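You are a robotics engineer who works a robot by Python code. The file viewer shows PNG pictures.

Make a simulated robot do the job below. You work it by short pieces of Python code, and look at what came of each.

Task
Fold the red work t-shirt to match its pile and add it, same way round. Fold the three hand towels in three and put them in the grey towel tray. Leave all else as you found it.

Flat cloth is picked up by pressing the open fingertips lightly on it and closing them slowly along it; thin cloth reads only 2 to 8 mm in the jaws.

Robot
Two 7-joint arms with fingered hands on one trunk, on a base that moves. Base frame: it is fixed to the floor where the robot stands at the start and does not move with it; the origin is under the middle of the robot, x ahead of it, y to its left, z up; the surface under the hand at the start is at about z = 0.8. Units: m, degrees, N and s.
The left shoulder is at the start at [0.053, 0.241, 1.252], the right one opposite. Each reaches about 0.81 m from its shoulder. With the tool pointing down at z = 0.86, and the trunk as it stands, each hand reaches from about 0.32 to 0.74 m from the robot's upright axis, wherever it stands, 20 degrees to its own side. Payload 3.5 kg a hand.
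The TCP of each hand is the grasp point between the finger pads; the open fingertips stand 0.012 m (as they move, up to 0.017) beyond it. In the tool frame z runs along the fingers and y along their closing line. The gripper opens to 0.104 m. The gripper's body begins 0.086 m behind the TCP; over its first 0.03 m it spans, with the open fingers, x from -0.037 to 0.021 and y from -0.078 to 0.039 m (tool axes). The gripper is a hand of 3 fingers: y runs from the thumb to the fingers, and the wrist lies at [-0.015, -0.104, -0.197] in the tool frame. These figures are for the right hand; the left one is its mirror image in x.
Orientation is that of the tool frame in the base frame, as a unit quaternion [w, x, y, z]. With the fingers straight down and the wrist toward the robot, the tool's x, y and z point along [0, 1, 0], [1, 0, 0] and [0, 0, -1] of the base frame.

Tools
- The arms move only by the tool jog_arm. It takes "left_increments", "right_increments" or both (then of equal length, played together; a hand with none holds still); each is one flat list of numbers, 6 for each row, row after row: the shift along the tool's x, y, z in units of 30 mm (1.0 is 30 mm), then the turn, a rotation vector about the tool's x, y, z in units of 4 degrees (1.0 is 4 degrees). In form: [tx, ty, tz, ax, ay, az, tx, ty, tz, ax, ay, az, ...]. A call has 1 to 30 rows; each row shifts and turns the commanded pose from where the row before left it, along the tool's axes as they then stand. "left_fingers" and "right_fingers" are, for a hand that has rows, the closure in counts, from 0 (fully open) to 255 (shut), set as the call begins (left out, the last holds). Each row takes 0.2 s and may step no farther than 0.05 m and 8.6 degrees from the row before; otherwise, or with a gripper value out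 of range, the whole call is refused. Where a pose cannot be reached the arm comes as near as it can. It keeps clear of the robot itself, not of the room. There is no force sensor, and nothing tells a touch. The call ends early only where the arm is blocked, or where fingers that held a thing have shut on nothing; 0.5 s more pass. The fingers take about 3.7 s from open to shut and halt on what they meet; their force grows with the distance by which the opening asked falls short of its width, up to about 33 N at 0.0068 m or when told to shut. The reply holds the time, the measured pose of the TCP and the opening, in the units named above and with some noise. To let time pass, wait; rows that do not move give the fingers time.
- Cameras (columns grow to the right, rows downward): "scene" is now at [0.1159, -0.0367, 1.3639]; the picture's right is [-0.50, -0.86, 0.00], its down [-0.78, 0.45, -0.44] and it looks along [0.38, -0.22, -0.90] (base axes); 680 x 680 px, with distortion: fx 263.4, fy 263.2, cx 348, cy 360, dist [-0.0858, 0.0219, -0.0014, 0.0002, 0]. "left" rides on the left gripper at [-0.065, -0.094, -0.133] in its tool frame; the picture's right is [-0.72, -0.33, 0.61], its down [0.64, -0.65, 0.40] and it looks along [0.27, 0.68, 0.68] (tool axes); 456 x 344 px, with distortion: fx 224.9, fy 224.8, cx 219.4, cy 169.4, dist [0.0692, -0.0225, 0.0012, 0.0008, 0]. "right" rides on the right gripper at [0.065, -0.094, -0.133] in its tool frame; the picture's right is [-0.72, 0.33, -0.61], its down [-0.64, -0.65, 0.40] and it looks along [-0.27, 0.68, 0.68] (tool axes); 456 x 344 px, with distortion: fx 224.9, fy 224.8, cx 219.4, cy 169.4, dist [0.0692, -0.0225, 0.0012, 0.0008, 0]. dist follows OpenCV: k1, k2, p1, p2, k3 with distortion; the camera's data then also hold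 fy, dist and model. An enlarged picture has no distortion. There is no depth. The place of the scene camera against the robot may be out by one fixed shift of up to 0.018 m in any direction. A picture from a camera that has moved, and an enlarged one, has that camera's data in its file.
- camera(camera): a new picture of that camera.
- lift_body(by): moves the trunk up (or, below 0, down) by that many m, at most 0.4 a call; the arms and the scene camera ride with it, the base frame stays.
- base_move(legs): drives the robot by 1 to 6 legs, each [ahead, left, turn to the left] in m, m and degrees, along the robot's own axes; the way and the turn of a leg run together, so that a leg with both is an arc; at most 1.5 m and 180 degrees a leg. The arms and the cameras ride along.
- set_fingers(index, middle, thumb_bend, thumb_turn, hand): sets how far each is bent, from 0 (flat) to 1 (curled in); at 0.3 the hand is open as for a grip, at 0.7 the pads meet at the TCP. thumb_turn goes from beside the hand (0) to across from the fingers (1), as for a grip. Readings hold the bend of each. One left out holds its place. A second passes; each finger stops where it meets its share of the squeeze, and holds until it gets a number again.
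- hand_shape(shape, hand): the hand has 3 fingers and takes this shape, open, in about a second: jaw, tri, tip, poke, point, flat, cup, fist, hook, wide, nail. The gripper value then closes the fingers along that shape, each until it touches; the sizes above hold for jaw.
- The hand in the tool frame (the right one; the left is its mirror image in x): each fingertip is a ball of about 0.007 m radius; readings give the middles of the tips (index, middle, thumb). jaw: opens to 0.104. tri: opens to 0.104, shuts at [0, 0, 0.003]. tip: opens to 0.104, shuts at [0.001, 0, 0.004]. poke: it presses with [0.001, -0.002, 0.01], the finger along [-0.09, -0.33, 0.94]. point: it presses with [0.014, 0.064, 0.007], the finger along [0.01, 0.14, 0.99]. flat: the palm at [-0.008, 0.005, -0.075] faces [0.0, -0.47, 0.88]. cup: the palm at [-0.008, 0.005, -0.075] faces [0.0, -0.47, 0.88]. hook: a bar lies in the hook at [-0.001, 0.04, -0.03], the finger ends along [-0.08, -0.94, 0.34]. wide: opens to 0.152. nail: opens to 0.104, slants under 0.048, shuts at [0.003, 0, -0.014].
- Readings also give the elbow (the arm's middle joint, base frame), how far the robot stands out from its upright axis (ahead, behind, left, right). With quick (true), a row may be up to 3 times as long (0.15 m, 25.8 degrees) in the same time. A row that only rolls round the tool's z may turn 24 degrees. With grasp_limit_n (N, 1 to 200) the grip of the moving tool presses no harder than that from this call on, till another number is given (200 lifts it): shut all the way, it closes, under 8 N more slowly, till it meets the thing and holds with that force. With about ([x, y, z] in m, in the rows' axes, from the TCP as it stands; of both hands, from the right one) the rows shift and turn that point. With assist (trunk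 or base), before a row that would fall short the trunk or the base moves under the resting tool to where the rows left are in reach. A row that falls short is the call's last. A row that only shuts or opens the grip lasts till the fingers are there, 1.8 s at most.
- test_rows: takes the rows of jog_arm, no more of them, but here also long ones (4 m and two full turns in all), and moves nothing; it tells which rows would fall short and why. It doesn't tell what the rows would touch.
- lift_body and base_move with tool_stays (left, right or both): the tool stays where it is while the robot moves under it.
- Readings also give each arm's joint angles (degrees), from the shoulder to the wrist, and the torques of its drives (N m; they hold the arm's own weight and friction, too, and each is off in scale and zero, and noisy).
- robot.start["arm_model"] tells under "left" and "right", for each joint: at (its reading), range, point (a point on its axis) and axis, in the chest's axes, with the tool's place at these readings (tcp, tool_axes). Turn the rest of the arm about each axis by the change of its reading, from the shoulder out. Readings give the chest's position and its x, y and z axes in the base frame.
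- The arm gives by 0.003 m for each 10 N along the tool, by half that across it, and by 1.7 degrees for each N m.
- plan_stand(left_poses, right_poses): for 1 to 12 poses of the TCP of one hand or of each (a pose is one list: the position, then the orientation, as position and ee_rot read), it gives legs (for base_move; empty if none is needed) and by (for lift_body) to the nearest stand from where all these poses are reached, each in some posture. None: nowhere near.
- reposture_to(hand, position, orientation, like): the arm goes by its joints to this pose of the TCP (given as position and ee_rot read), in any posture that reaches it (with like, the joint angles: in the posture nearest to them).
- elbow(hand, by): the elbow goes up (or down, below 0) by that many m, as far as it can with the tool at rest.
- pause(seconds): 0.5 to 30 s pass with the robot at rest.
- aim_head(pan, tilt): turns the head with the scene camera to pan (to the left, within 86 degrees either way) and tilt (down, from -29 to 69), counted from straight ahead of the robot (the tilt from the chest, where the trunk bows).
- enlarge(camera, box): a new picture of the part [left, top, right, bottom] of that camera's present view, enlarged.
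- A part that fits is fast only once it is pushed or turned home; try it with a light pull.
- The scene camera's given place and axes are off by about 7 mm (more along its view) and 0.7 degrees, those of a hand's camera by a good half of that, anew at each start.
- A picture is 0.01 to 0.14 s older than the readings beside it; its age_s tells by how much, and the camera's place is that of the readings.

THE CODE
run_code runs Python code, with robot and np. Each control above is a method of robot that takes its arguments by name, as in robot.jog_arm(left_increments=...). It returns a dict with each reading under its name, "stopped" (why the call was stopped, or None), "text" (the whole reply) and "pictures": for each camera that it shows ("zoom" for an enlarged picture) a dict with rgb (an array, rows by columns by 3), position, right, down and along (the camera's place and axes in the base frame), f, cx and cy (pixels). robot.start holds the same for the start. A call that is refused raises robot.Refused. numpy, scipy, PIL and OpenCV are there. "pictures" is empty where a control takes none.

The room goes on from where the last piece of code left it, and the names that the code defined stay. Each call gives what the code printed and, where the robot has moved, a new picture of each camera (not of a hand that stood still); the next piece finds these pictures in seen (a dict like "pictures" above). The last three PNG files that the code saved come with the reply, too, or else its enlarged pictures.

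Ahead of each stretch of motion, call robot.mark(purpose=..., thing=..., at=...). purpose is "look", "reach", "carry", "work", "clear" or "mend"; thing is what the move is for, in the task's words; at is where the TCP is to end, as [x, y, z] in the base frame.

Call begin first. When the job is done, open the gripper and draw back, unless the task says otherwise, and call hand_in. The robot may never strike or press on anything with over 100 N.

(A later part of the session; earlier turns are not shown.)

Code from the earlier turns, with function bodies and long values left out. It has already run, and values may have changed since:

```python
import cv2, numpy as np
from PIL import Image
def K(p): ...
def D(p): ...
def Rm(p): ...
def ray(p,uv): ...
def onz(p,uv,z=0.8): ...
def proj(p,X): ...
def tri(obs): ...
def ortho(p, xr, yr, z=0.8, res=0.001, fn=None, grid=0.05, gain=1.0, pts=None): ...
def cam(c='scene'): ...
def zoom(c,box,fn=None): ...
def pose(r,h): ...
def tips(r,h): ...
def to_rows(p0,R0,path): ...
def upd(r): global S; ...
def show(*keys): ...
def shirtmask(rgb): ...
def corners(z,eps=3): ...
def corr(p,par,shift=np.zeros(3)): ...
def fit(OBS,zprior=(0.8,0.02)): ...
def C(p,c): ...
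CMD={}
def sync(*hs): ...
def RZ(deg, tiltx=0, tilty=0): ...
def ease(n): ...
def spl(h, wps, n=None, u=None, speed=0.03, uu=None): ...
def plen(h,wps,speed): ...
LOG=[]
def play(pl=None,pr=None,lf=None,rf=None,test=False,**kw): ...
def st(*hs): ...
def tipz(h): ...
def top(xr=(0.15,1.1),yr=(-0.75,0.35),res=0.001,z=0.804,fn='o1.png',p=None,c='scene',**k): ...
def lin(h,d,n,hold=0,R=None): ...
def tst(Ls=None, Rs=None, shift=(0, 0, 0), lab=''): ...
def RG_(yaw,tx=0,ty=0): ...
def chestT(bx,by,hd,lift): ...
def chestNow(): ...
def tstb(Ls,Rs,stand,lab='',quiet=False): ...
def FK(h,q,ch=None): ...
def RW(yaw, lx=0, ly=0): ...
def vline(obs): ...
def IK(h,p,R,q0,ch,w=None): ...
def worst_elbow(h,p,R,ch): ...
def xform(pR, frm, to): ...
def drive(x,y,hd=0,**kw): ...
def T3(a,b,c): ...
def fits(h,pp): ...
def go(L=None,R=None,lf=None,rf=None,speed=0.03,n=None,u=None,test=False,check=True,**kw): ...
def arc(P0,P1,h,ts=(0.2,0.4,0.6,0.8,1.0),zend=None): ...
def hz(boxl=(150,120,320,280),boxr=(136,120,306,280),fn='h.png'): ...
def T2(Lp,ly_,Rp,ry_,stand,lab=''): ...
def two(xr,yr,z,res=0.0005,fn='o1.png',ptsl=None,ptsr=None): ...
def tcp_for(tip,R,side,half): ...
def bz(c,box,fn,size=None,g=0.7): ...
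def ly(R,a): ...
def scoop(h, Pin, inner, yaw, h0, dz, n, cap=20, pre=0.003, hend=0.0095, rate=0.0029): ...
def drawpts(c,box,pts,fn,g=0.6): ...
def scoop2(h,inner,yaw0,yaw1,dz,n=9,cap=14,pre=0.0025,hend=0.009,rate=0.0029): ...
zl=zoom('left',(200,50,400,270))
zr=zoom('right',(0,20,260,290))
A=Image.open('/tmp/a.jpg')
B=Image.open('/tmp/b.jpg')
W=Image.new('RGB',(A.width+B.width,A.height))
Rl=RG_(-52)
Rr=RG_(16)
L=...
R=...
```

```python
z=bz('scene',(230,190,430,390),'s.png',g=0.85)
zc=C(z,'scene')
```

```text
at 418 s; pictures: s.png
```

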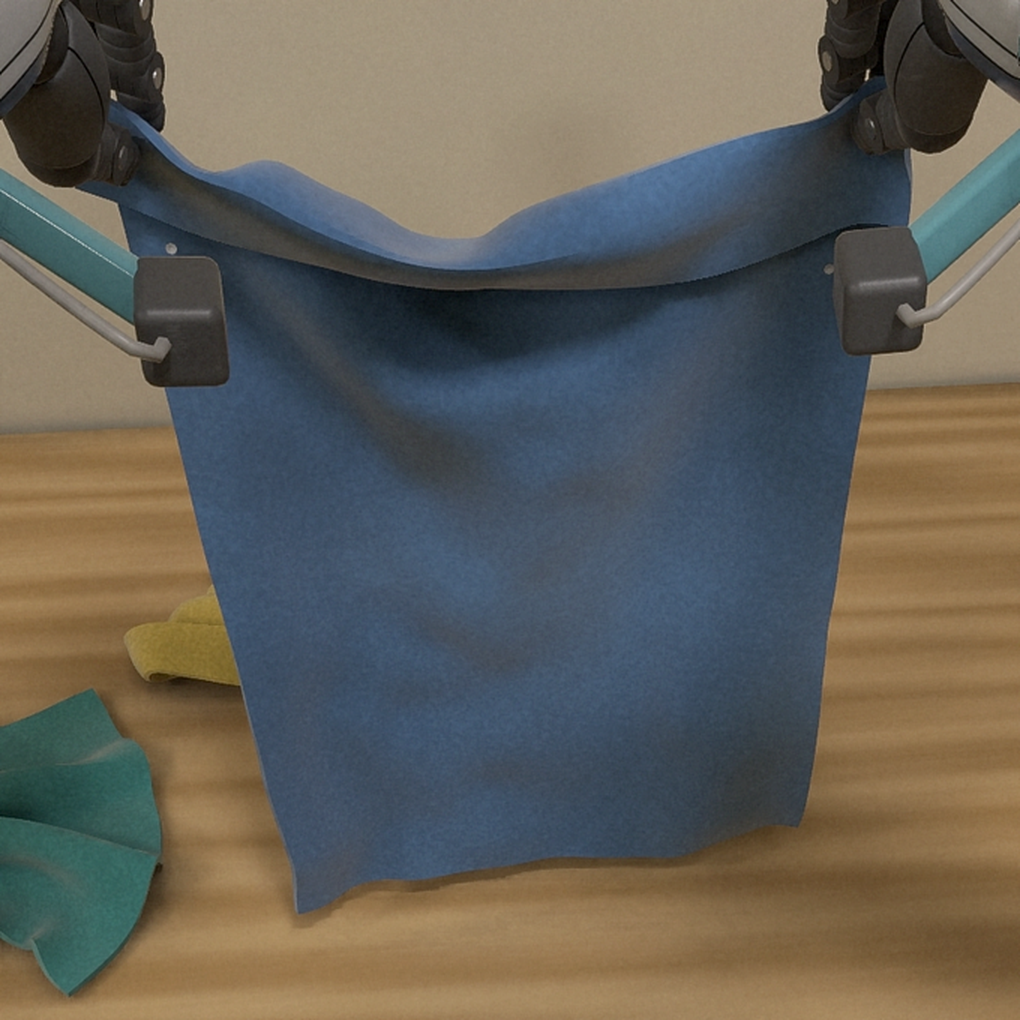

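```python
uv=np.array([[300,912],[800,826],[560,858]])/1.5
for zz in (0.80,0.81,0.82,0.83):
    P=onz(zc,uv,zz); print(zz,np.round(P,3).tolist(),np.linalg.norm(P[0]-P[1]).round(3))
# reach at the tray for side grips
for stand in [(0.04,-0.78,0,-0.15),(0.04,-0.70,-12,-0.15),(0.04,-0.74,-8,-0.18)]:
    for lean,yw in ((-30,80),(-40,80),(-30,55),(-40,55)):
        Ls=[((0.80,-0.70,0.97),RW(-yw,0,lean)),((0.86,-0.70,0.92),RW(-yw,0,lean)),((0.86,-0.70,0.83),RW(-yw,0,lean))]
        Rs=[((0.80,-0.94,0.97),RW(yw,0,lean)),((0.86,-0.94,0.92),RW(yw,0,lean)),((0.86,-0.94,0.83),RW(yw,0,lean))]
        tstb(Ls,Rs,stand,f'{stand} {lean} {yw}'); print('     ',[float(np.round(worst_elbow('right',p,R_,chestT(*stand))[0],2)) for p,R_ in Rs])
```

```text
0.8 [[0.528, 0.34, 0.8], [0.563, 0.045, 0.8], [0.553, 0.19, 0.8]] 0.298
0.81 [[0.52, 0.338, 0.81], [0.555, 0.048, 0.81], [0.545, 0.191, 0.81]] 0.292
0.82 [[0.512, 0.336, 0.82], [0.547, 0.051, 0.82], [0.536, 0.191, 0.82]] 0.287
0.83 [[0.505, 0.334, 0.83], [0.538, 0.053, 0.83], [0.528, 0.191, 0.83]] 0.282
(0.04, -0.78, 0, -0.15) -30 80 left hand would fall short: row 2, 3 (row 2: the arm is stretched; short by 0.052 m and 0.0 degrees; no clear posture reaches the last pose from here; it does with the base 0.1 m ahead and 0.0 to the left) | right hand would fall short: row 2, 3 (row 2: the arm is stretched; short by 0.05 m and 0.0 degrees; no clear posture reaches the last pose from here; it does with the base 0.1 m ahead and 0.0 to the left)
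      [-1.11, -1.04, -1.04]
(0.04, -0.78, 0, -0.15) -40 80 left hand would fall short: row 2, 3 (row 2: the arm is stretched; short by 0.016 m and 0.0 degrees; the last pose is in reach with the trunk moved by -0.1 m) | right hand would fall short: row 2, 3 (row 2: the arm is stretched; short by 0.016 m and 0.0 degrees; the last pose is in reach with the trunk moved by -0.1 m)
      [-1.15, -1.04, -1.04]
(0.04, -0.78, 0, -0.15) -30 55 left hand would fall short: row 3 (row 3: the arm is stretched; short by 0.079 m and 0.0 degrees; the last pose is in reach with the trunk moved by -0.05 m) | right hand would fall short: row 3 (row 3: the arm is stretched; short by 0.075 m and 0.0 degrees; the last pose is in reach with the trunk moved by -0.05 m)
      [-1.16, -1.04, -1.03]
(0.04, -0.78, 0, -0.15) -40 55 every row is in reach
      [-1.18, -1.11, -1.06]
(0.04, -0.7, -12, -0.15) -30 80 left hand would fall short: row 3 (row 3: the arm is stretched; short by 0.045 m and 0.0 degrees; the last pose is in reach with the trunk moved by -0.05 m) | right hand would fall short: row 1, 2, 3 (row 1: the arm is stretched; short by 0.022 m and 10.0 degrees; no clear posture reaches the last pose from here; it does with the base 0.2 m ahead and 0.0 to the left)
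      [-1.0, -1.0, -1.0]
(0.04, -0.7, -12, -0.15) -40 80 right hand would fall short: row 1, 2, 3 (row 1: the arm is stretched; short by 0.007 m and 3.0 degrees; no clear posture reaches the last pose from here; it does with the base 0.1 m ahead and 0.0 to the left and the trunk moved by -0.15)
      [-1.0, -1.0, -1.0]
(0.04, -0.7, -12, -0.15) -30 55 right hand would fall short: row 2, 3 (row 2: the arm is stretched; short by 0.073 m and 0.0 degrees; no clear posture reaches the last pose from here; it does with the base 0.1 m ahead and 0.0 to the left and the trunk moved by -0.15)
      [-1.03, -1.0, -1.0]
(0.04, -0.7, -12, -0.15) -40 55 right hand would fall short: row 2, 3 (row 2: the arm is stretched; short by 0.045 m and 0.0 degrees; the last pose is in reach with the trunk moved by -0.2 m)
      [-1.08, -1.0, -1.0]
(0.04, -0.74, -8, -0.18) -30 80 left hand would fall short: row 3 (row 3: the arm is stretched; short by 0.044 m and 0.0 degrees; the last pose is in reach with the trunk moved by -0.05 m) | right hand would fall short: row 1, 2, 3 (row 1: the arm is stretched; short by 0.006 m and 3.0 degrees; no clear posture reaches the last pose from here; it does with the base 0.1 m ahead and 0.0 to the left and the trunk moved by -0.15)
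      [-1.02, -1.02, -1.02]
(0.04, -0.74, -8, -0.18) -40 80 right hand would fall short: row 2, 3 (row 2: the arm is stretched; short by 0.053 m and 0.0 degrees; no clear posture reaches the last pose from here; it does with the base 0.1 m ahead and 0.0 to the left)
      [-1.09, -1.02, -1.02]
(0.04, -0.74, -8, -0.18) -30 55 right hand would fall short: row 2, 3 (row 2: the arm is stretched; short by 0.034 m and 0.0 degrees; no clear posture reaches the last pose from here; it does with the base 0.1 m ahead and 0.0 to the left)
      [-1.11, -1.02, -1.02]
(0.04, -0.74, -8, -0.18) -40 55 right hand would fall short: row 2, 3 (row 2: the arm is stretched; short by 0.005 m and 0.0 degrees; the last pose is in reach with the trunk moved by -0.1 m)
      [-1.14, -1.02, -1.02]
at 419 s; pictures: scene
```

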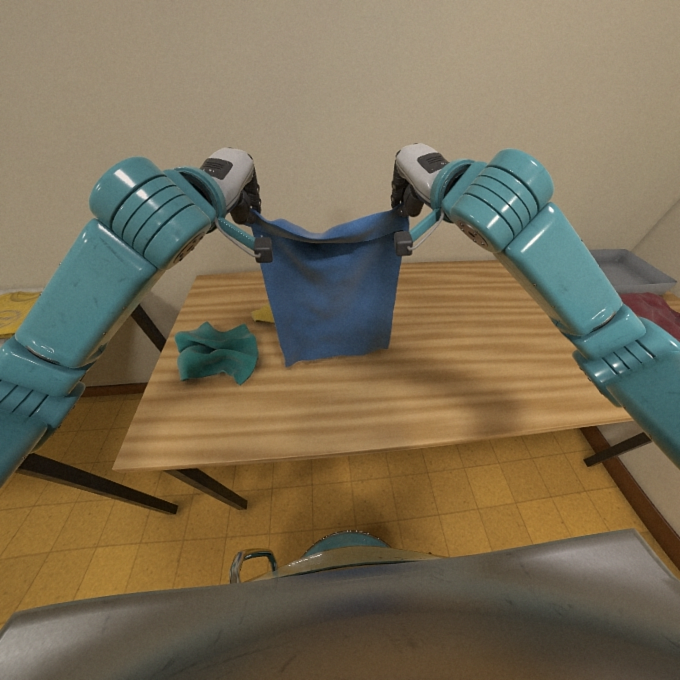

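```python
robot.mark(purpose='work',thing='blue hand towel (lay flat)',at=[0.32,0.288,0.915])
yc=0.16; hw=0.1275
def pair(path,yc,hw):
    L=[((x,yc+hw,z),RW(-yw,0,ln)) for x,z,yw,ln in path]; R=[((x,yc-hw,z),RW(yw,0,ln)) for x,z,yw,ln in path]; return L,R
L,R=pair([(0.61,1.245,12,-48),(0.645,1.24,12,-50),(0.60,1.185,12,-44),(0.46,1.05,14,-22),(0.32,0.915,15,0)],yc,hw)
go(L=L,R=R,n=26,u=[0,0.17,0.3,0.44,0.72,1])
st()
top((0.25,0.75),(-0.1,0.45),0.0006,0.805,'o1.png')
```

```text
TEST: every row is in reach
["left joints allow a turn about the tool's z of: [250.0, -30.0]", "right joints allow a turn about the tool's z of: [40.0, -240.0]"]
left pos [0.319  0.2885 0.9151] err mm [-1.   1.   0.1] rot err [ 0.1 -0.1 -0.2] w 0.0 bend [0.71, 0.71, 0.65, 1.0]
   tips [[0.3188, 0.2831, 0.9106], [0.3224, 0.2985, 0.9112], [0.3073, 0.2926, 0.9117]]
   q [36.0, 31.0, -61.3, 130.6, 11.8, -91.5, 55.7] tau [5.62, 0.41, 3.52, 3.79, -0.4, 0.16, 0.14]
right pos [0.3199 0.0326 0.9144] err mm [-0.1  0.1 -0.6] rot err [ 0.2 -0.   0.2] w 0.0 bend [0.71, 0.71, 0.65, 1.0]
   tips [[0.3186, 0.0382, 0.9118], [0.3233, 0.0218, 0.9109], [0.3079, 0.0284, 0.9119]]
   q [30.0, 52.5, -51.7, 135.6, 22.1, -76.2, 52.2] tau [5.31, 4.29, 4.97, 3.16, -0.29, 0.24, -0.06]
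at 425 s; pictures: scene, right, left, o1.png
```

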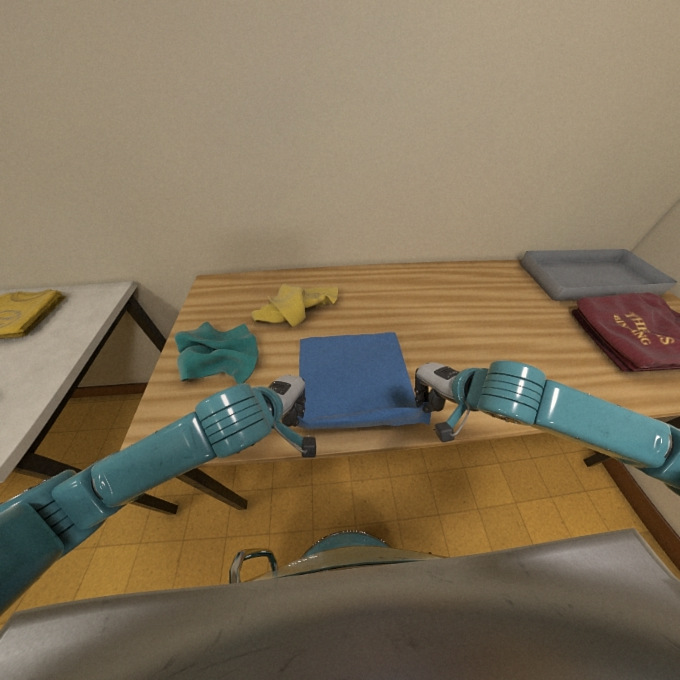

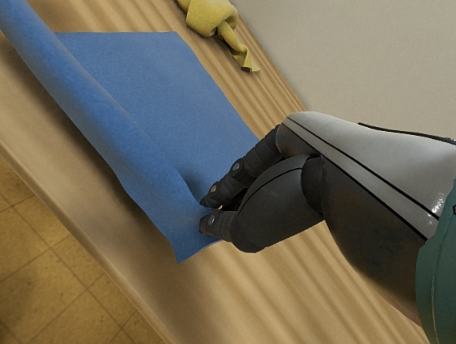

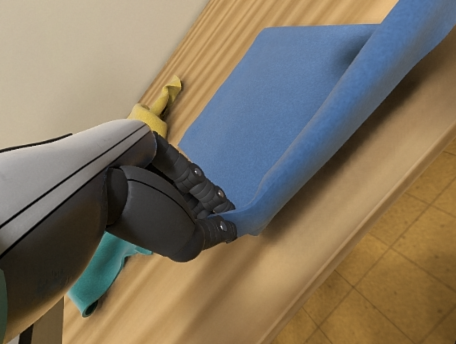

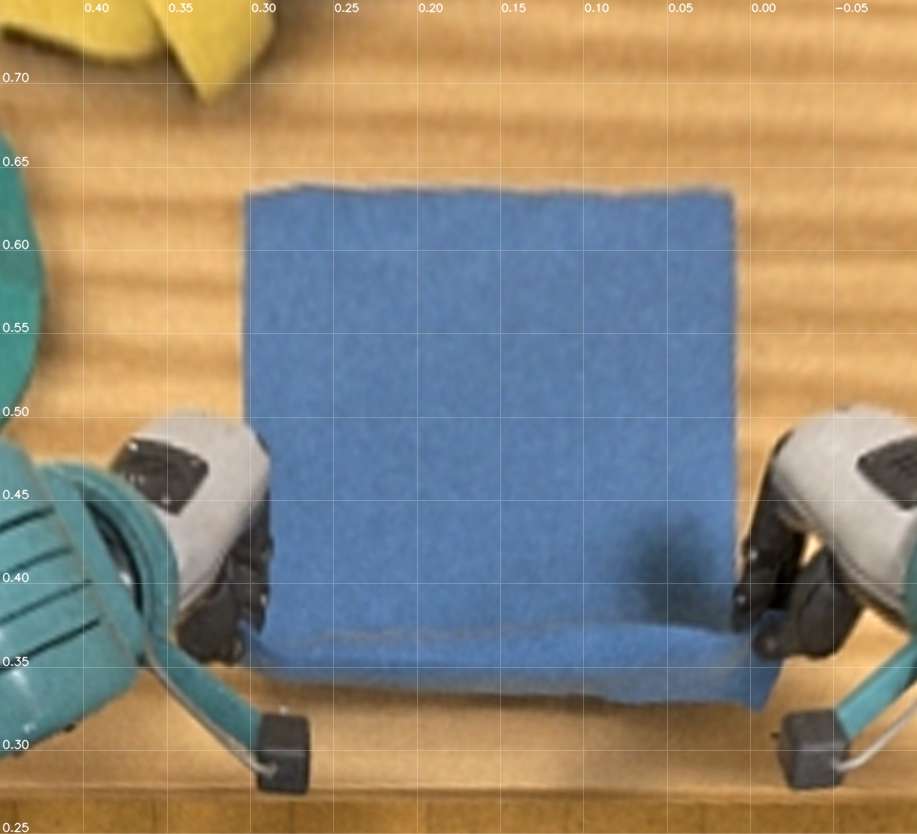

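```python
robot.mark(purpose='work',thing='blue hand towel (fold first third)',at=[0.414,0.285,0.828])
L,R=pair([(0.352,0.897,12,3),(0.392,0.862,10,6),(0.414,0.829,8,8)],0.158,0.128)
go(L=L,R=R,n=7)
st()
top((0.25,0.75),(-0.1,0.45),0.0006,0.81,'o1.png')
hz((130,60,456,340),(0,60,366,340))
```

```text
TEST: every row is in reach
["left joints allow a turn about the tool's z of: [120.0, -110.0]", "right joints allow a turn about the tool's z of: [80.0, -120.0]"]
left pos [0.4131 0.287  0.8294] err mm [-0.9  1.   0.4] rot err [-0.2  0.   0.3] w 0.0 bend [0.71, 0.71, 0.65, 1.0]
   tips [[0.4122, 0.2808, 0.8267], [0.4148, 0.2973, 0.8253], [0.3996, 0.2899, 0.8282]]
   q [40.0, 21.6, -58.3, 96.7, 17.8, -76.4, 50.3] tau [7.39, -0.78, 3.74, 4.05, -0.14, 0.26, 0.1]
right pos [0.4144 0.0299 0.8284] err mm [ 0.4 -0.1 -0.6] rot err [ 0.2  0.2 -0.1] w 0.0 bend [0.71, 0.71, 0.65, 1.0]
   tips [[0.4134, 0.0356, 0.8259], [0.416, 0.0188, 0.8246], [0.4018, 0.0271, 0.8276]]
   q [37.9, 37.8, -54.4, 101.4, 27.9, -68.1, 44.4] tau [6.97, 2.97, 5.01, 3.95, -0.14, 0.28, 0.0]
at 427 s; pictures: scene, right, left, o1.png, h.png
```

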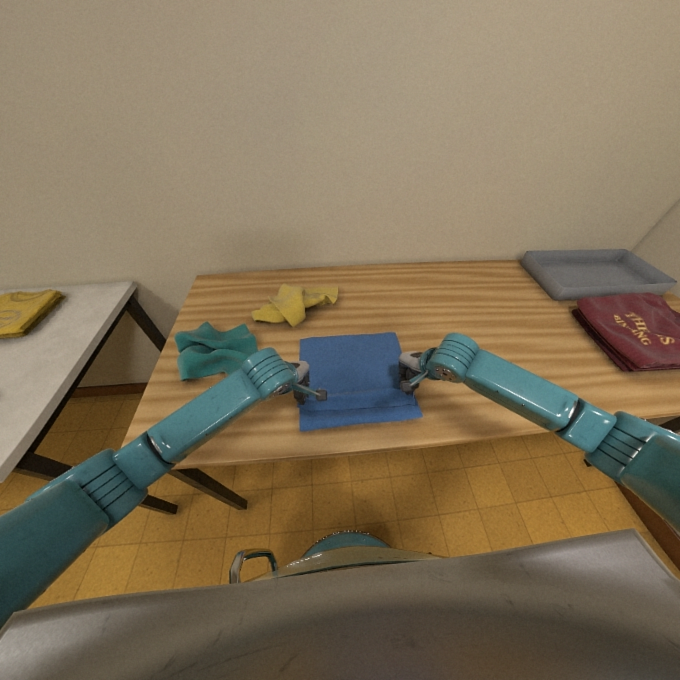

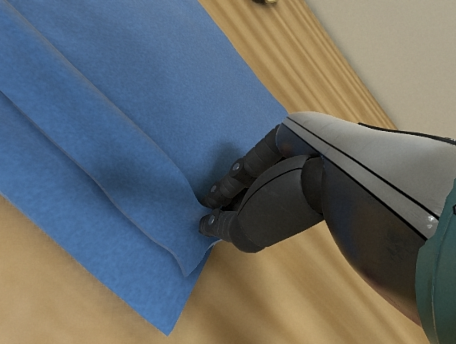

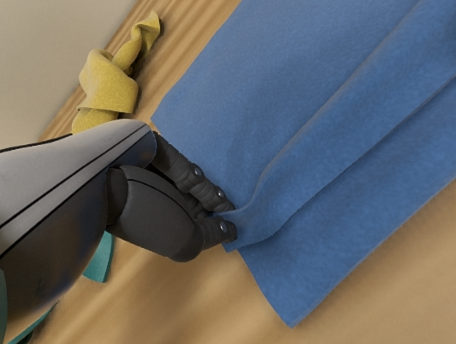

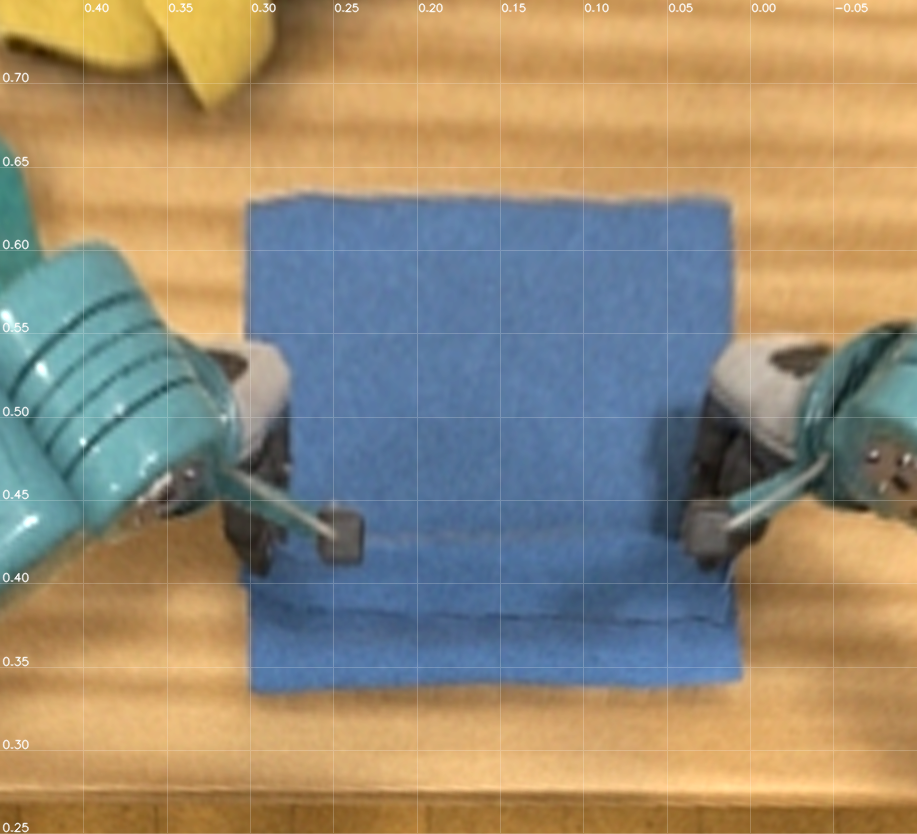

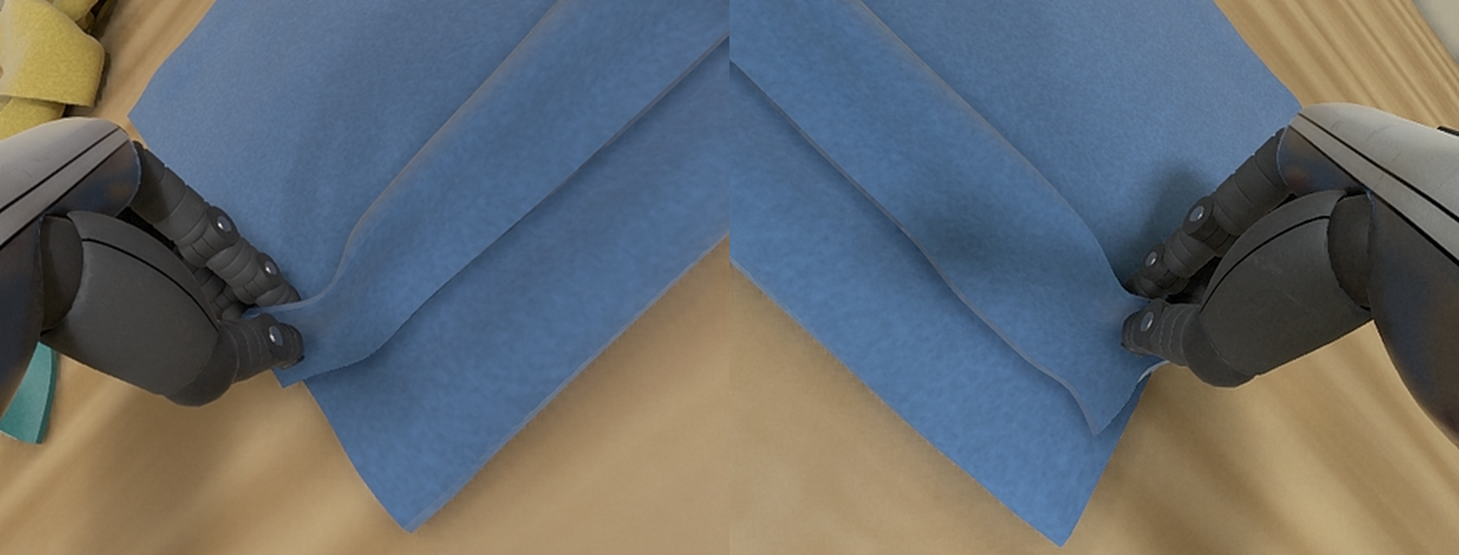

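```python
robot.mark(purpose='clear',thing='blue hand towel (first third)',at=[0.55,0.28,0.86])
def sym(path,yc,side):
    # path: (tip x, half y, tip z, yaw, tilt, half gap)
    L=[];R=[]
    for x,hy,z,yw,tl,hg in path:
        a=RG_(-yw,tl); b=RG_(yw,tl)
        L.append((tcp_for((x,yc+hy,z),a,side,hg),a)); R.append((tcp_for((x,yc-hy,z),b,side,hg),b))
    return L,R
L,R=sym([(0.392,0.130,0.832,8,3,0.018),(0.366,0.122,0.832,8,-6,0.029),(0.358,0.110,0.821,8,-12,0.032),(0.385,0.108,0.8185,8,-12,0.032),(0.44,0.108,0.8185,8,-12,0.032),(0.485,0.11,0.819,8,-12,0.032),(0.52,0.116,0.85,8,-8,0.032)],0.158,'t')
go(L=L,R=R,lf=130,rf=130,n=20,u=[0,0.13,0.27,0.38,0.5,0.67,0.83,1])
st()
top((0.25,0.75),(-0.1,0.45),0.0006,0.81,'o1.png')
```

```text
TEST: every row is in reach
["left joints allow a turn about the tool's z of: [80.0, -70.0]", "right joints allow a turn about the tool's z of: [90.0, -80.0]"]
left pos [0.5492 0.2701 0.8598] err mm [-1.5  0.4  1.1] rot err [-0.1 -0.2  0.1] w 0.0515 bend [0.5, 0.5, 0.5, 1.0]
   tips [[0.5814, 0.2594, 0.8616], [0.5832, 0.2765, 0.8619], [0.5162, 0.2751, 0.8519]]
   q [51.0, 13.1, -59.3, 72.7, 10.7, -56.4, 49.5] tau [9.74, -1.54, 4.21, 4.33, -0.19, 0.34, 0.13]
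right pos [0.5508 0.0459 0.8577] err mm [ 0.1 -0.4 -1. ] rot err [ 0.  -0.2 -0.2] w 0.0509 bend [0.51, 0.5, 0.51, 1.0]
   tips [[0.583, 0.0569, 0.8593], [0.5851, 0.04, 0.8594], [0.519, 0.0415, 0.8491]]
   q [48.5, 27.2, -55.9, 78.8, 19.7, -50.7, 41.8] tau [10.17, 0.92, 5.23, 3.62, -0.26, 0.56, 0.05]
at 432 s; pictures: scene, right, left, o1.png
```

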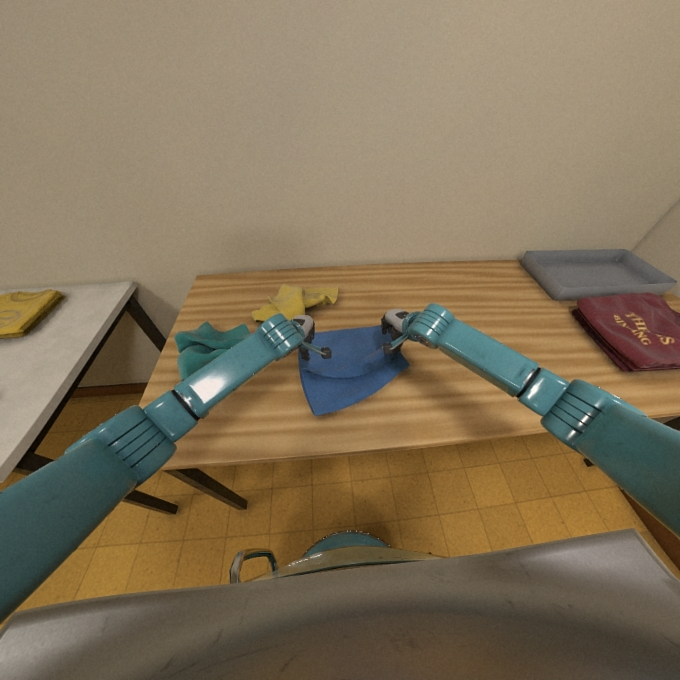

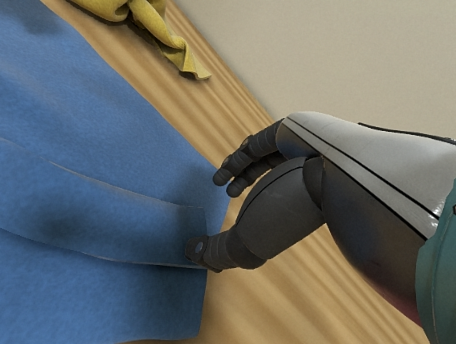

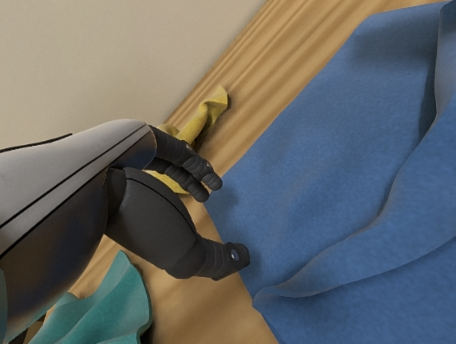

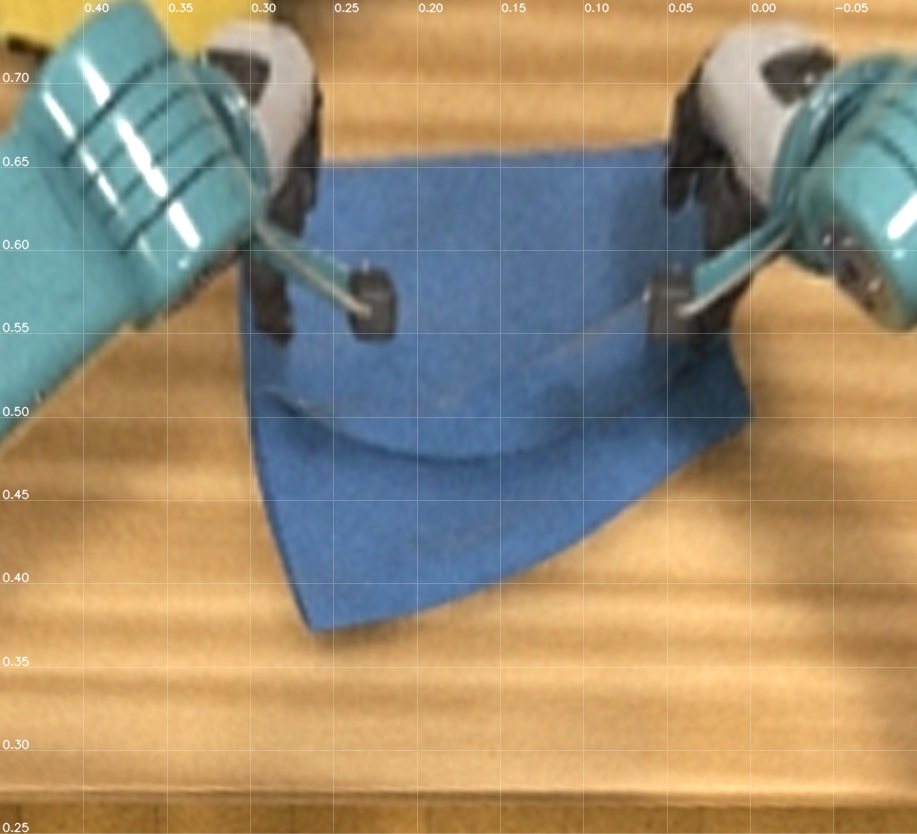

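```python
robot.mark(purpose='mend',thing='blue hand towel',at=[0.63,0.03,0.87])
pl0,Rl=CMD['left']; pr0,Rr=CMD['right']; pl0=np.array(pl0); pr0=np.array(pr0)
go(L=[(pl0+[0,0.004,0.002],RG_(-6,-6)),(pl0+[0,0.012,0.01],RG_(-3,-3))],R=[(pr0+[-0.015,-0.035,-0.004],RG_(6,-5)),(pr0+[-0.008,-0.055,0.018],RG_(3,-3))],n=5)
drive(0.012,0.175,0)
st()
top((0.25,0.75),(-0.1,0.45),0.0006,0.805,'o1.png')
two((0.55,0.72),(-0.03,0.35),0.805,0.0005,'o2.png')
```

```text
TEST: every row is in reach
["left joints allow a turn about the tool's z of: [80.0, -60.0]", "right joints allow a turn about the tool's z of: [100.0, -80.0]"]
stand [0.0047, 0.1775, 0.0]
left pos [0.6228 0.2492 0.8686] err mm [0. 0. 0.] rot err [0. 0. 0.] w 0.0515 bend [0.5, 0.5, 0.5, 1.0]
   tips [[0.6559, 0.2417, 0.8674], [0.656, 0.2589, 0.8678], [0.5889, 0.251, 0.8637]]
   q [54.1, 12.3, -59.1, 71.2, 15.0, -63.7, 50.6] tau [9.62, -2.07, 4.04, 3.75, -0.19, 0.33, 0.11]
right pos [ 0.6187 -0.0418  0.8753] err mm [0. 0. 0.] rot err [0. 0. 0.] w 0.0509 bend [0.51, 0.5, 0.51, 1.0]
   tips [[0.6517, -0.0335, 0.8739], [0.6524, -0.0505, 0.874], [0.586, -0.0436, 0.8696]]
   q [50.7, 33.5, -54.7, 81.8, 27.9, -57.1, 40.8] tau [10.3, 1.98, 5.6, 3.37, -0.18, 0.43, -0.02]
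at 434 s; pictures: scene, right, left, a.png, b.png, o2.png
```

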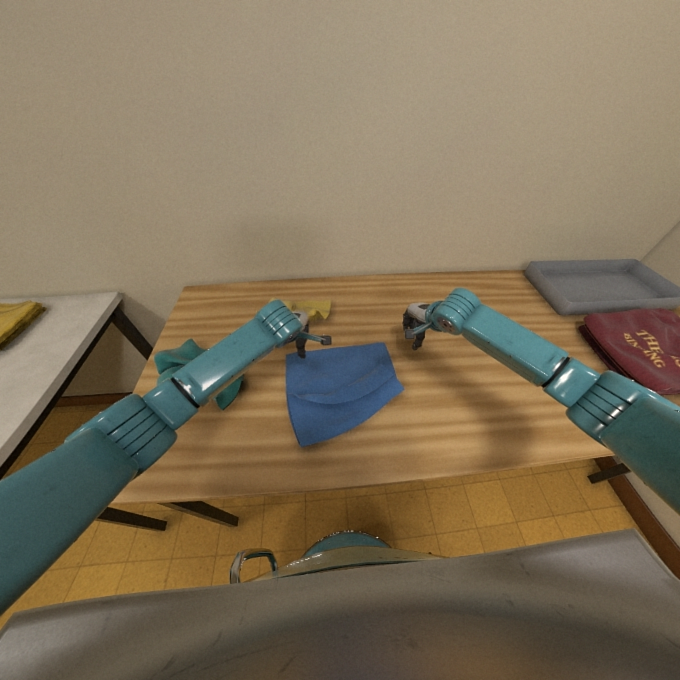

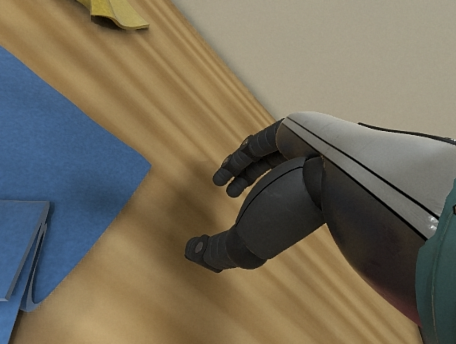

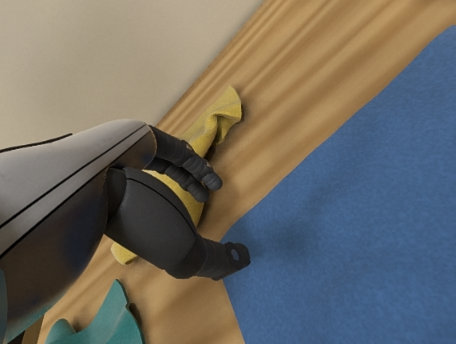

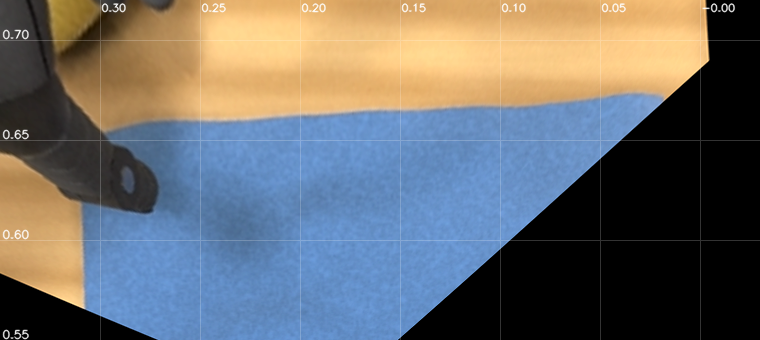

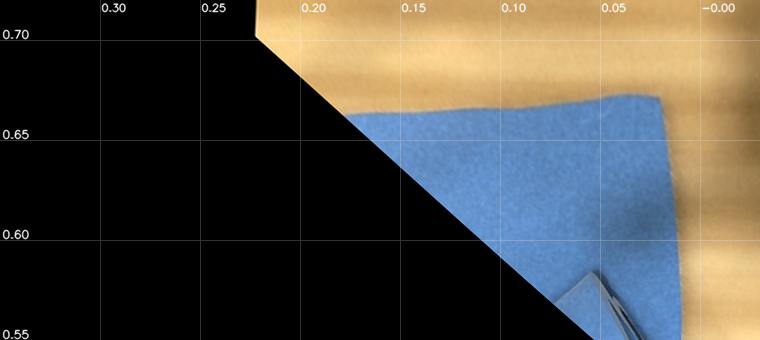

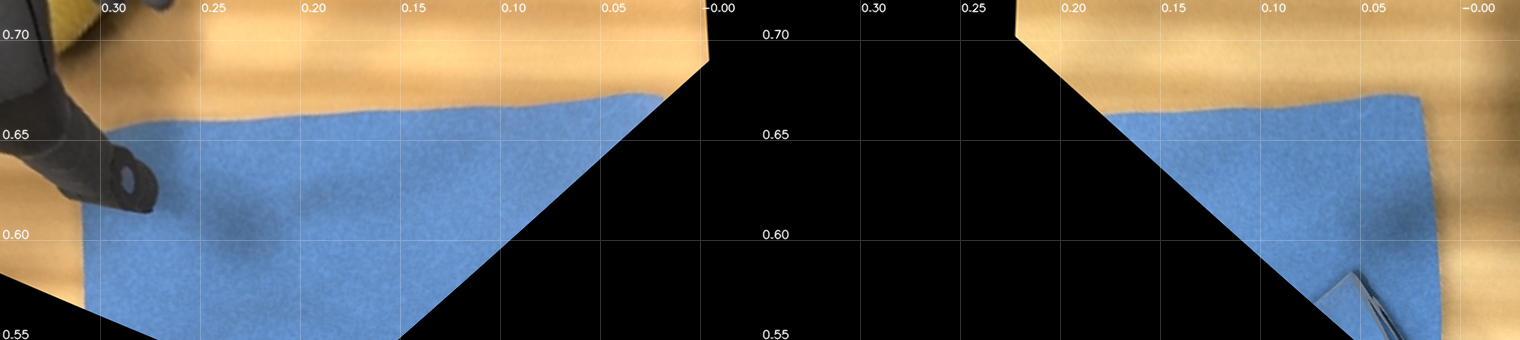

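```python
def two(xr,yr,z,res=0.0005,fn='o1.png',bl=None,br=None,yr2=None):
    pl_=cam('left') if bl is None else zoom('left',bl); pr_=cam('right') if br is None else zoom('right',br)
    top(xr,yr,res,z,'/tmp/a.jpg',pl_,'left'); top(xr,yr2 or yr,res,z,'/tmp/b.jpg',pr_,'right')
    A=Image.open('/tmp/a.jpg');B=Image.open('/tmp/b.jpg'); W=Image.new('RGB',(A.width+B.width,A.height)); W.paste(A,(0,0)); W.paste(B,(A.width,0)); W.save(fn)
robot.mark(purpose='reach',thing='blue hand towel (far corners)',at=[0.6255,0.288,0.813])
Rl=RG_(3); Rr=RG_(4)
go(L=[((0.6255,0.286,0.835),Rl),((0.6255,0.288,0.8128),Rl)],R=[((0.639,0.036,0.838),Rr),((0.6395,0.0405,0.8128),Rr)],lf=162,rf=162,n=8,u=[0,0.72,1])
st(); hz((130,100,330,300),(126,100,326,300),'h0.png')
```

```text
TEST: every row is in reach
["left joints allow a turn about the tool's z of: [60.0, -50.0]", "right joints allow a turn about the tool's z of: [50.0, -40.0]"]
left pos [0.6251 0.2879 0.8153] err mm [-0.4 -0.1  2.5] rot err [ 0.1 -0.1  0.1] w 0.0371 bend [0.55, 0.55, 0.55, 1.0]
   tips [[0.6512, 0.2833, 0.8127], [0.6498, 0.3, 0.8122], [0.5979, 0.2862, 0.8116]]
   q [51.5, 11.8, -57.5, 61.2, 14.3, -57.8, 51.5] tau [8.69, -1.5, 2.87, 3.0, 0.02, 0.1, 0.01]
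right pos [0.6396 0.041  0.8151] err mm [0.1 0.5 2.3] rot err [-0.4  0.   0.1] w 0.0383 bend [0.56, 0.56, 0.55, 1.0]
   tips [[0.6651, 0.0492, 0.812], [0.666, 0.0323, 0.8121], [0.6141, 0.0386, 0.8113]]
   q [53.1, 15.0, -57.5, 58.4, 22.2, -50.7, 40.6] tau [9.93, -0.11, 3.17, 3.29, 0.03, 0.17, -0.06]
at 437 s; pictures: scene, right, left, h0.png
```

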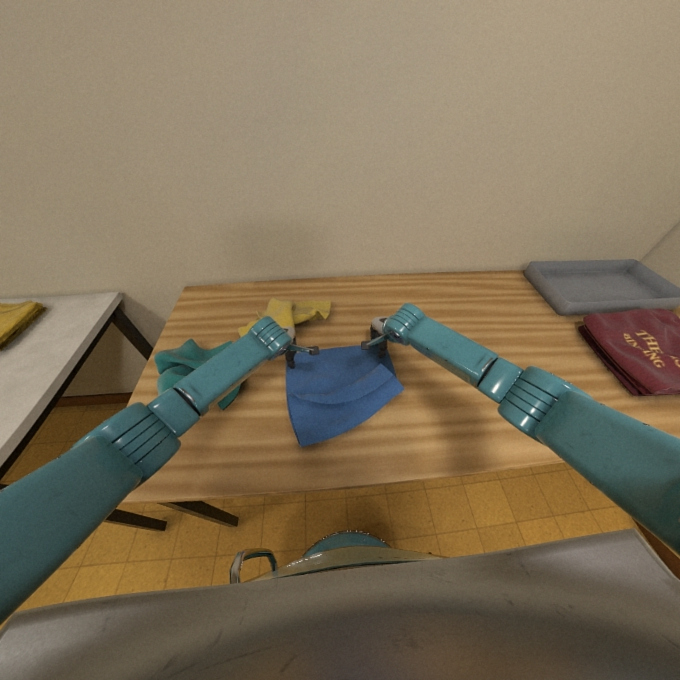

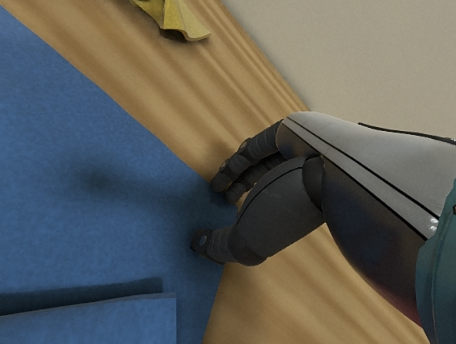

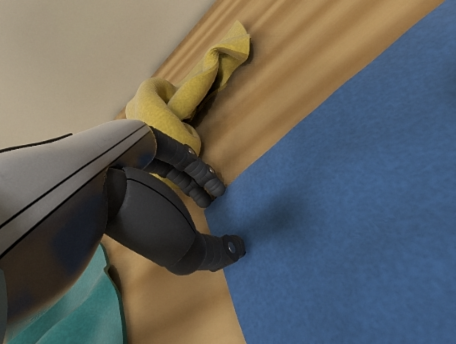

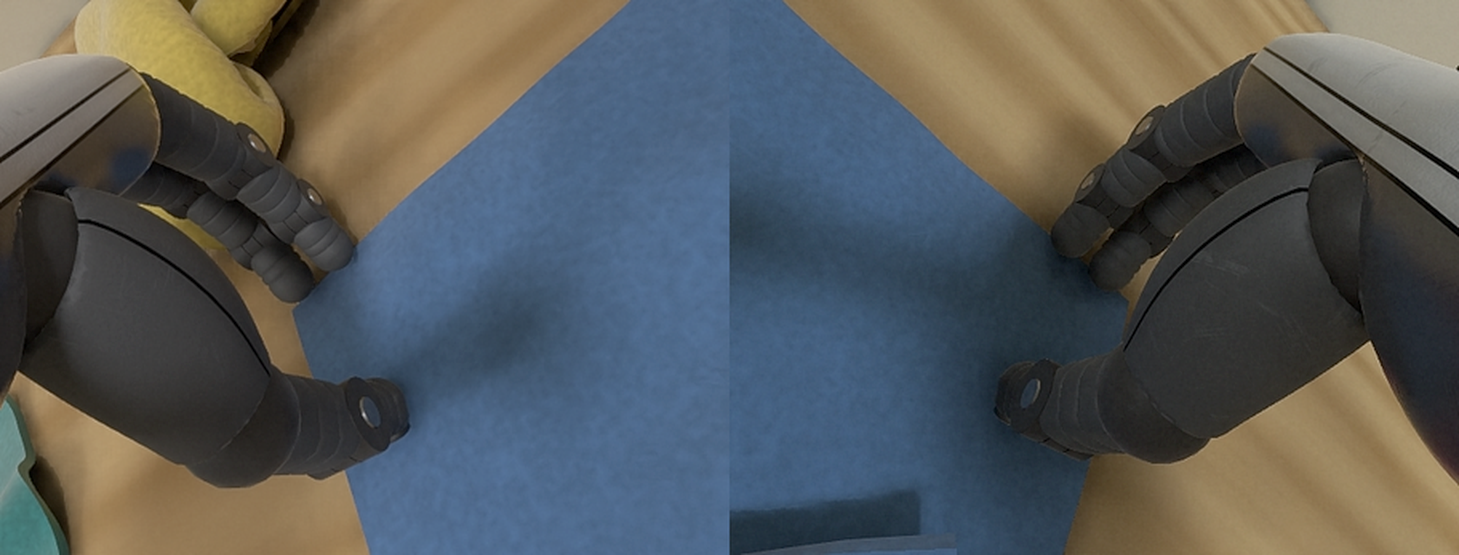

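```python
robot.mark(purpose='work',thing='blue hand towel (pinch far corners)',at=[0.612,0.288,0.813])
play(pl=lin('left',-Rl.apply([0,1,0])*[0.013,0.013,0],7,2),pr=lin('right',-Rr.apply([0,1,0])*[0.013,0.013,0],7,2),lf=255,rf=255)
st(); hz((130,100,330,300),(126,100,326,300),'h.png')
```

```text
["left joints allow a turn about the tool's z of: [70.0, -50.0]", "right joints allow a turn about the tool's z of: [60.0, -60.0]"]
left pos [0.6131 0.2869 0.8158] err mm [ 0.6 -0.4  3. ] rot err [-0.1 -0.  -0. ] w 0.0 bend [0.69, 0.7, 0.7, 1.0]
   tips [[0.6171, 0.28, 0.811], [0.6178, 0.2963, 0.8101], [0.6046, 0.287, 0.8114]]
   q [49.7, 13.3, -57.5, 65.9, 13.0, -59.9, 53.1] tau [7.25, -1.42, 2.77, 2.81, 0.16, -0.01, 0.06]
right pos [0.6265 0.0414 0.8157] err mm [-0.   1.8  2.9] rot err [-0.4  0.1  0.1] w 0.0 bend [0.7, 0.72, 0.69, 1.0]
   tips [[0.6298, 0.0473, 0.8116], [0.6265, 0.0318, 0.8125], [0.6157, 0.0381, 0.8119]]
   q [51.1, 17.2, -57.4, 64.0, 20.7, -52.8, 42.7] tau [8.35, 0.87, 3.0, 2.41, -0.21, -0.09, -0.08]
at 439 s; pictures: scene, right, left, h.png
```

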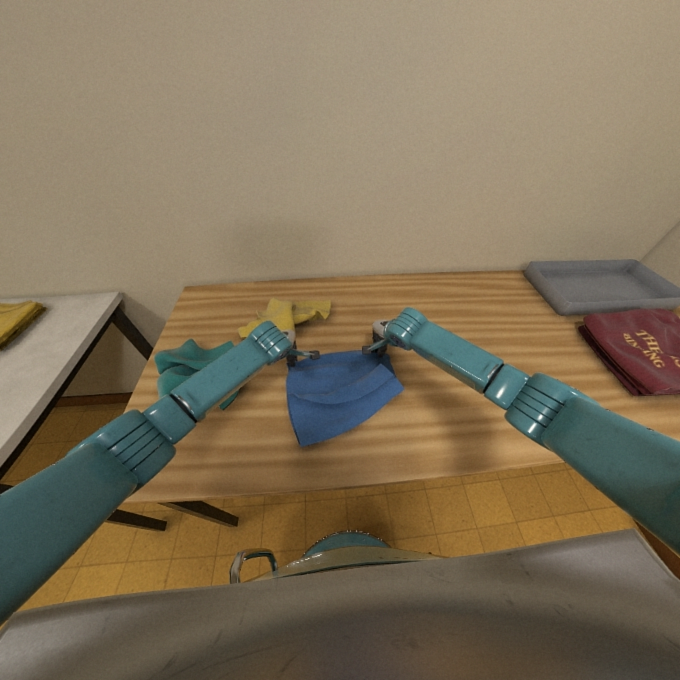

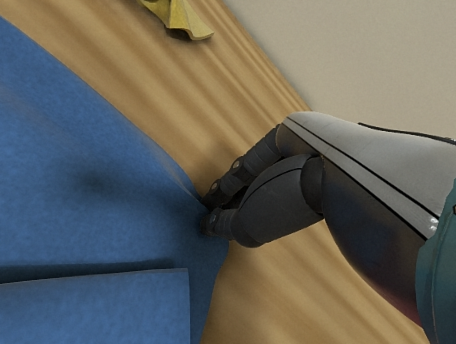

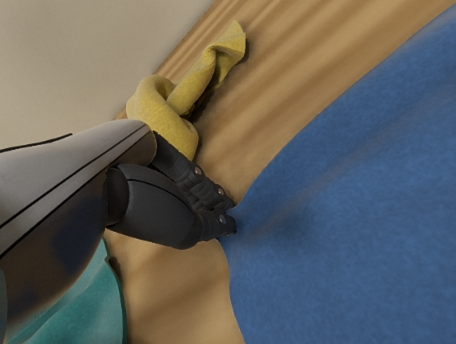

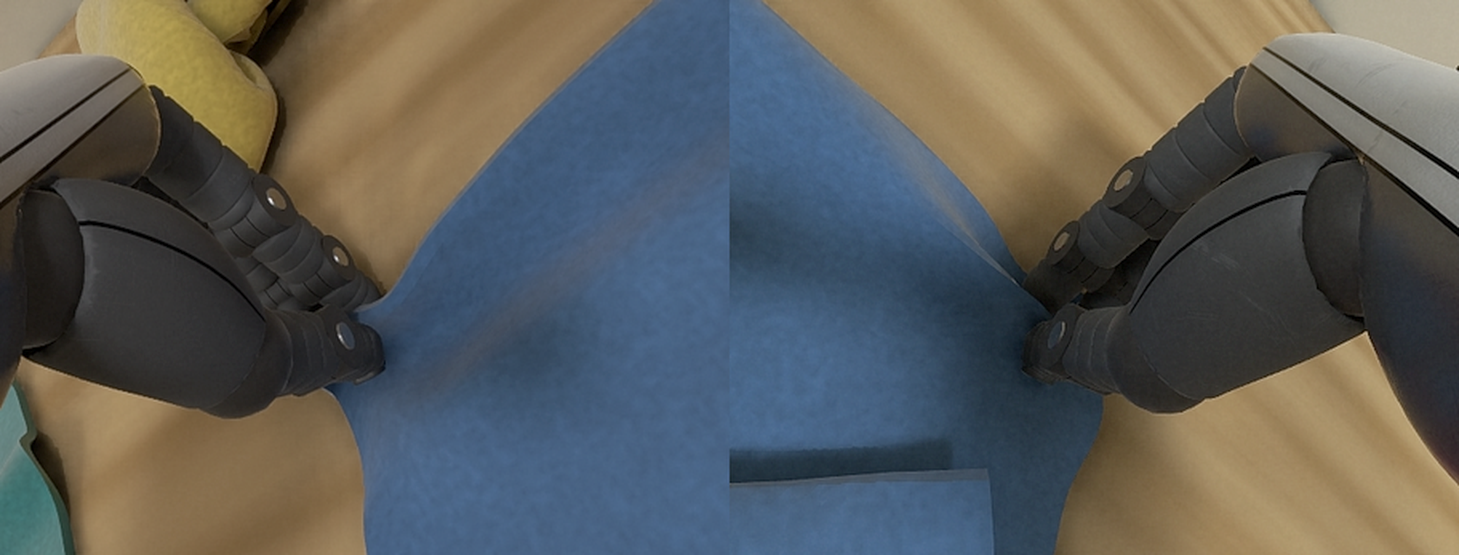

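```python
robot.mark(purpose='carry',thing='blue hand towel',at=[0.40,0.29,1.27])
go(L=[((0.605,0.290,0.875),RW(0,0,-3))],R=[((0.615,0.038,0.875),RW(4,0,-3))],n=4)
st(); hz((130,100,380,340),(76,100,326,340),'h.png')
```

```text
TEST: every row is in reach
["left joints allow a turn about the tool's z of: [90.0, -80.0]", "right joints allow a turn about the tool's z of: [80.0, -80.0]"]
left pos [0.6045 0.2896 0.8756] err mm [-0.5 -0.4  0.6] rot err [ 0.2 -0.1  0.1] w 0.0 bend [0.69, 0.7, 0.7, 1.0]
   tips [[0.6083, 0.2825, 0.871], [0.6087, 0.2985, 0.8712], [0.5972, 0.2897, 0.8715]]
   q [51.0, 19.8, -57.4, 81.6, 15.6, -67.6, 52.3] tau [9.57, 1.22, 4.65, 3.1, -0.53, -0.1, -0.11]
right pos [0.6141 0.0387 0.8752] err mm [-0.9  0.7  0.2] rot err [ 0.  -0.   0.2] w 0.0 bend [0.7, 0.73, 0.69, 1.0]
   tips [[0.6163, 0.0458, 0.8717], [0.61, 0.0277, 0.8741], [0.6038, 0.0357, 0.8713]]
   q [51.8, 23.6, -57.2, 80.7, 20.5, -62.7, 46.8] tau [11.29, 1.64, 5.55, 2.66, -0.52, -0.08, -0.18]
at 440 s; pictures: scene, right, left, h.png
```

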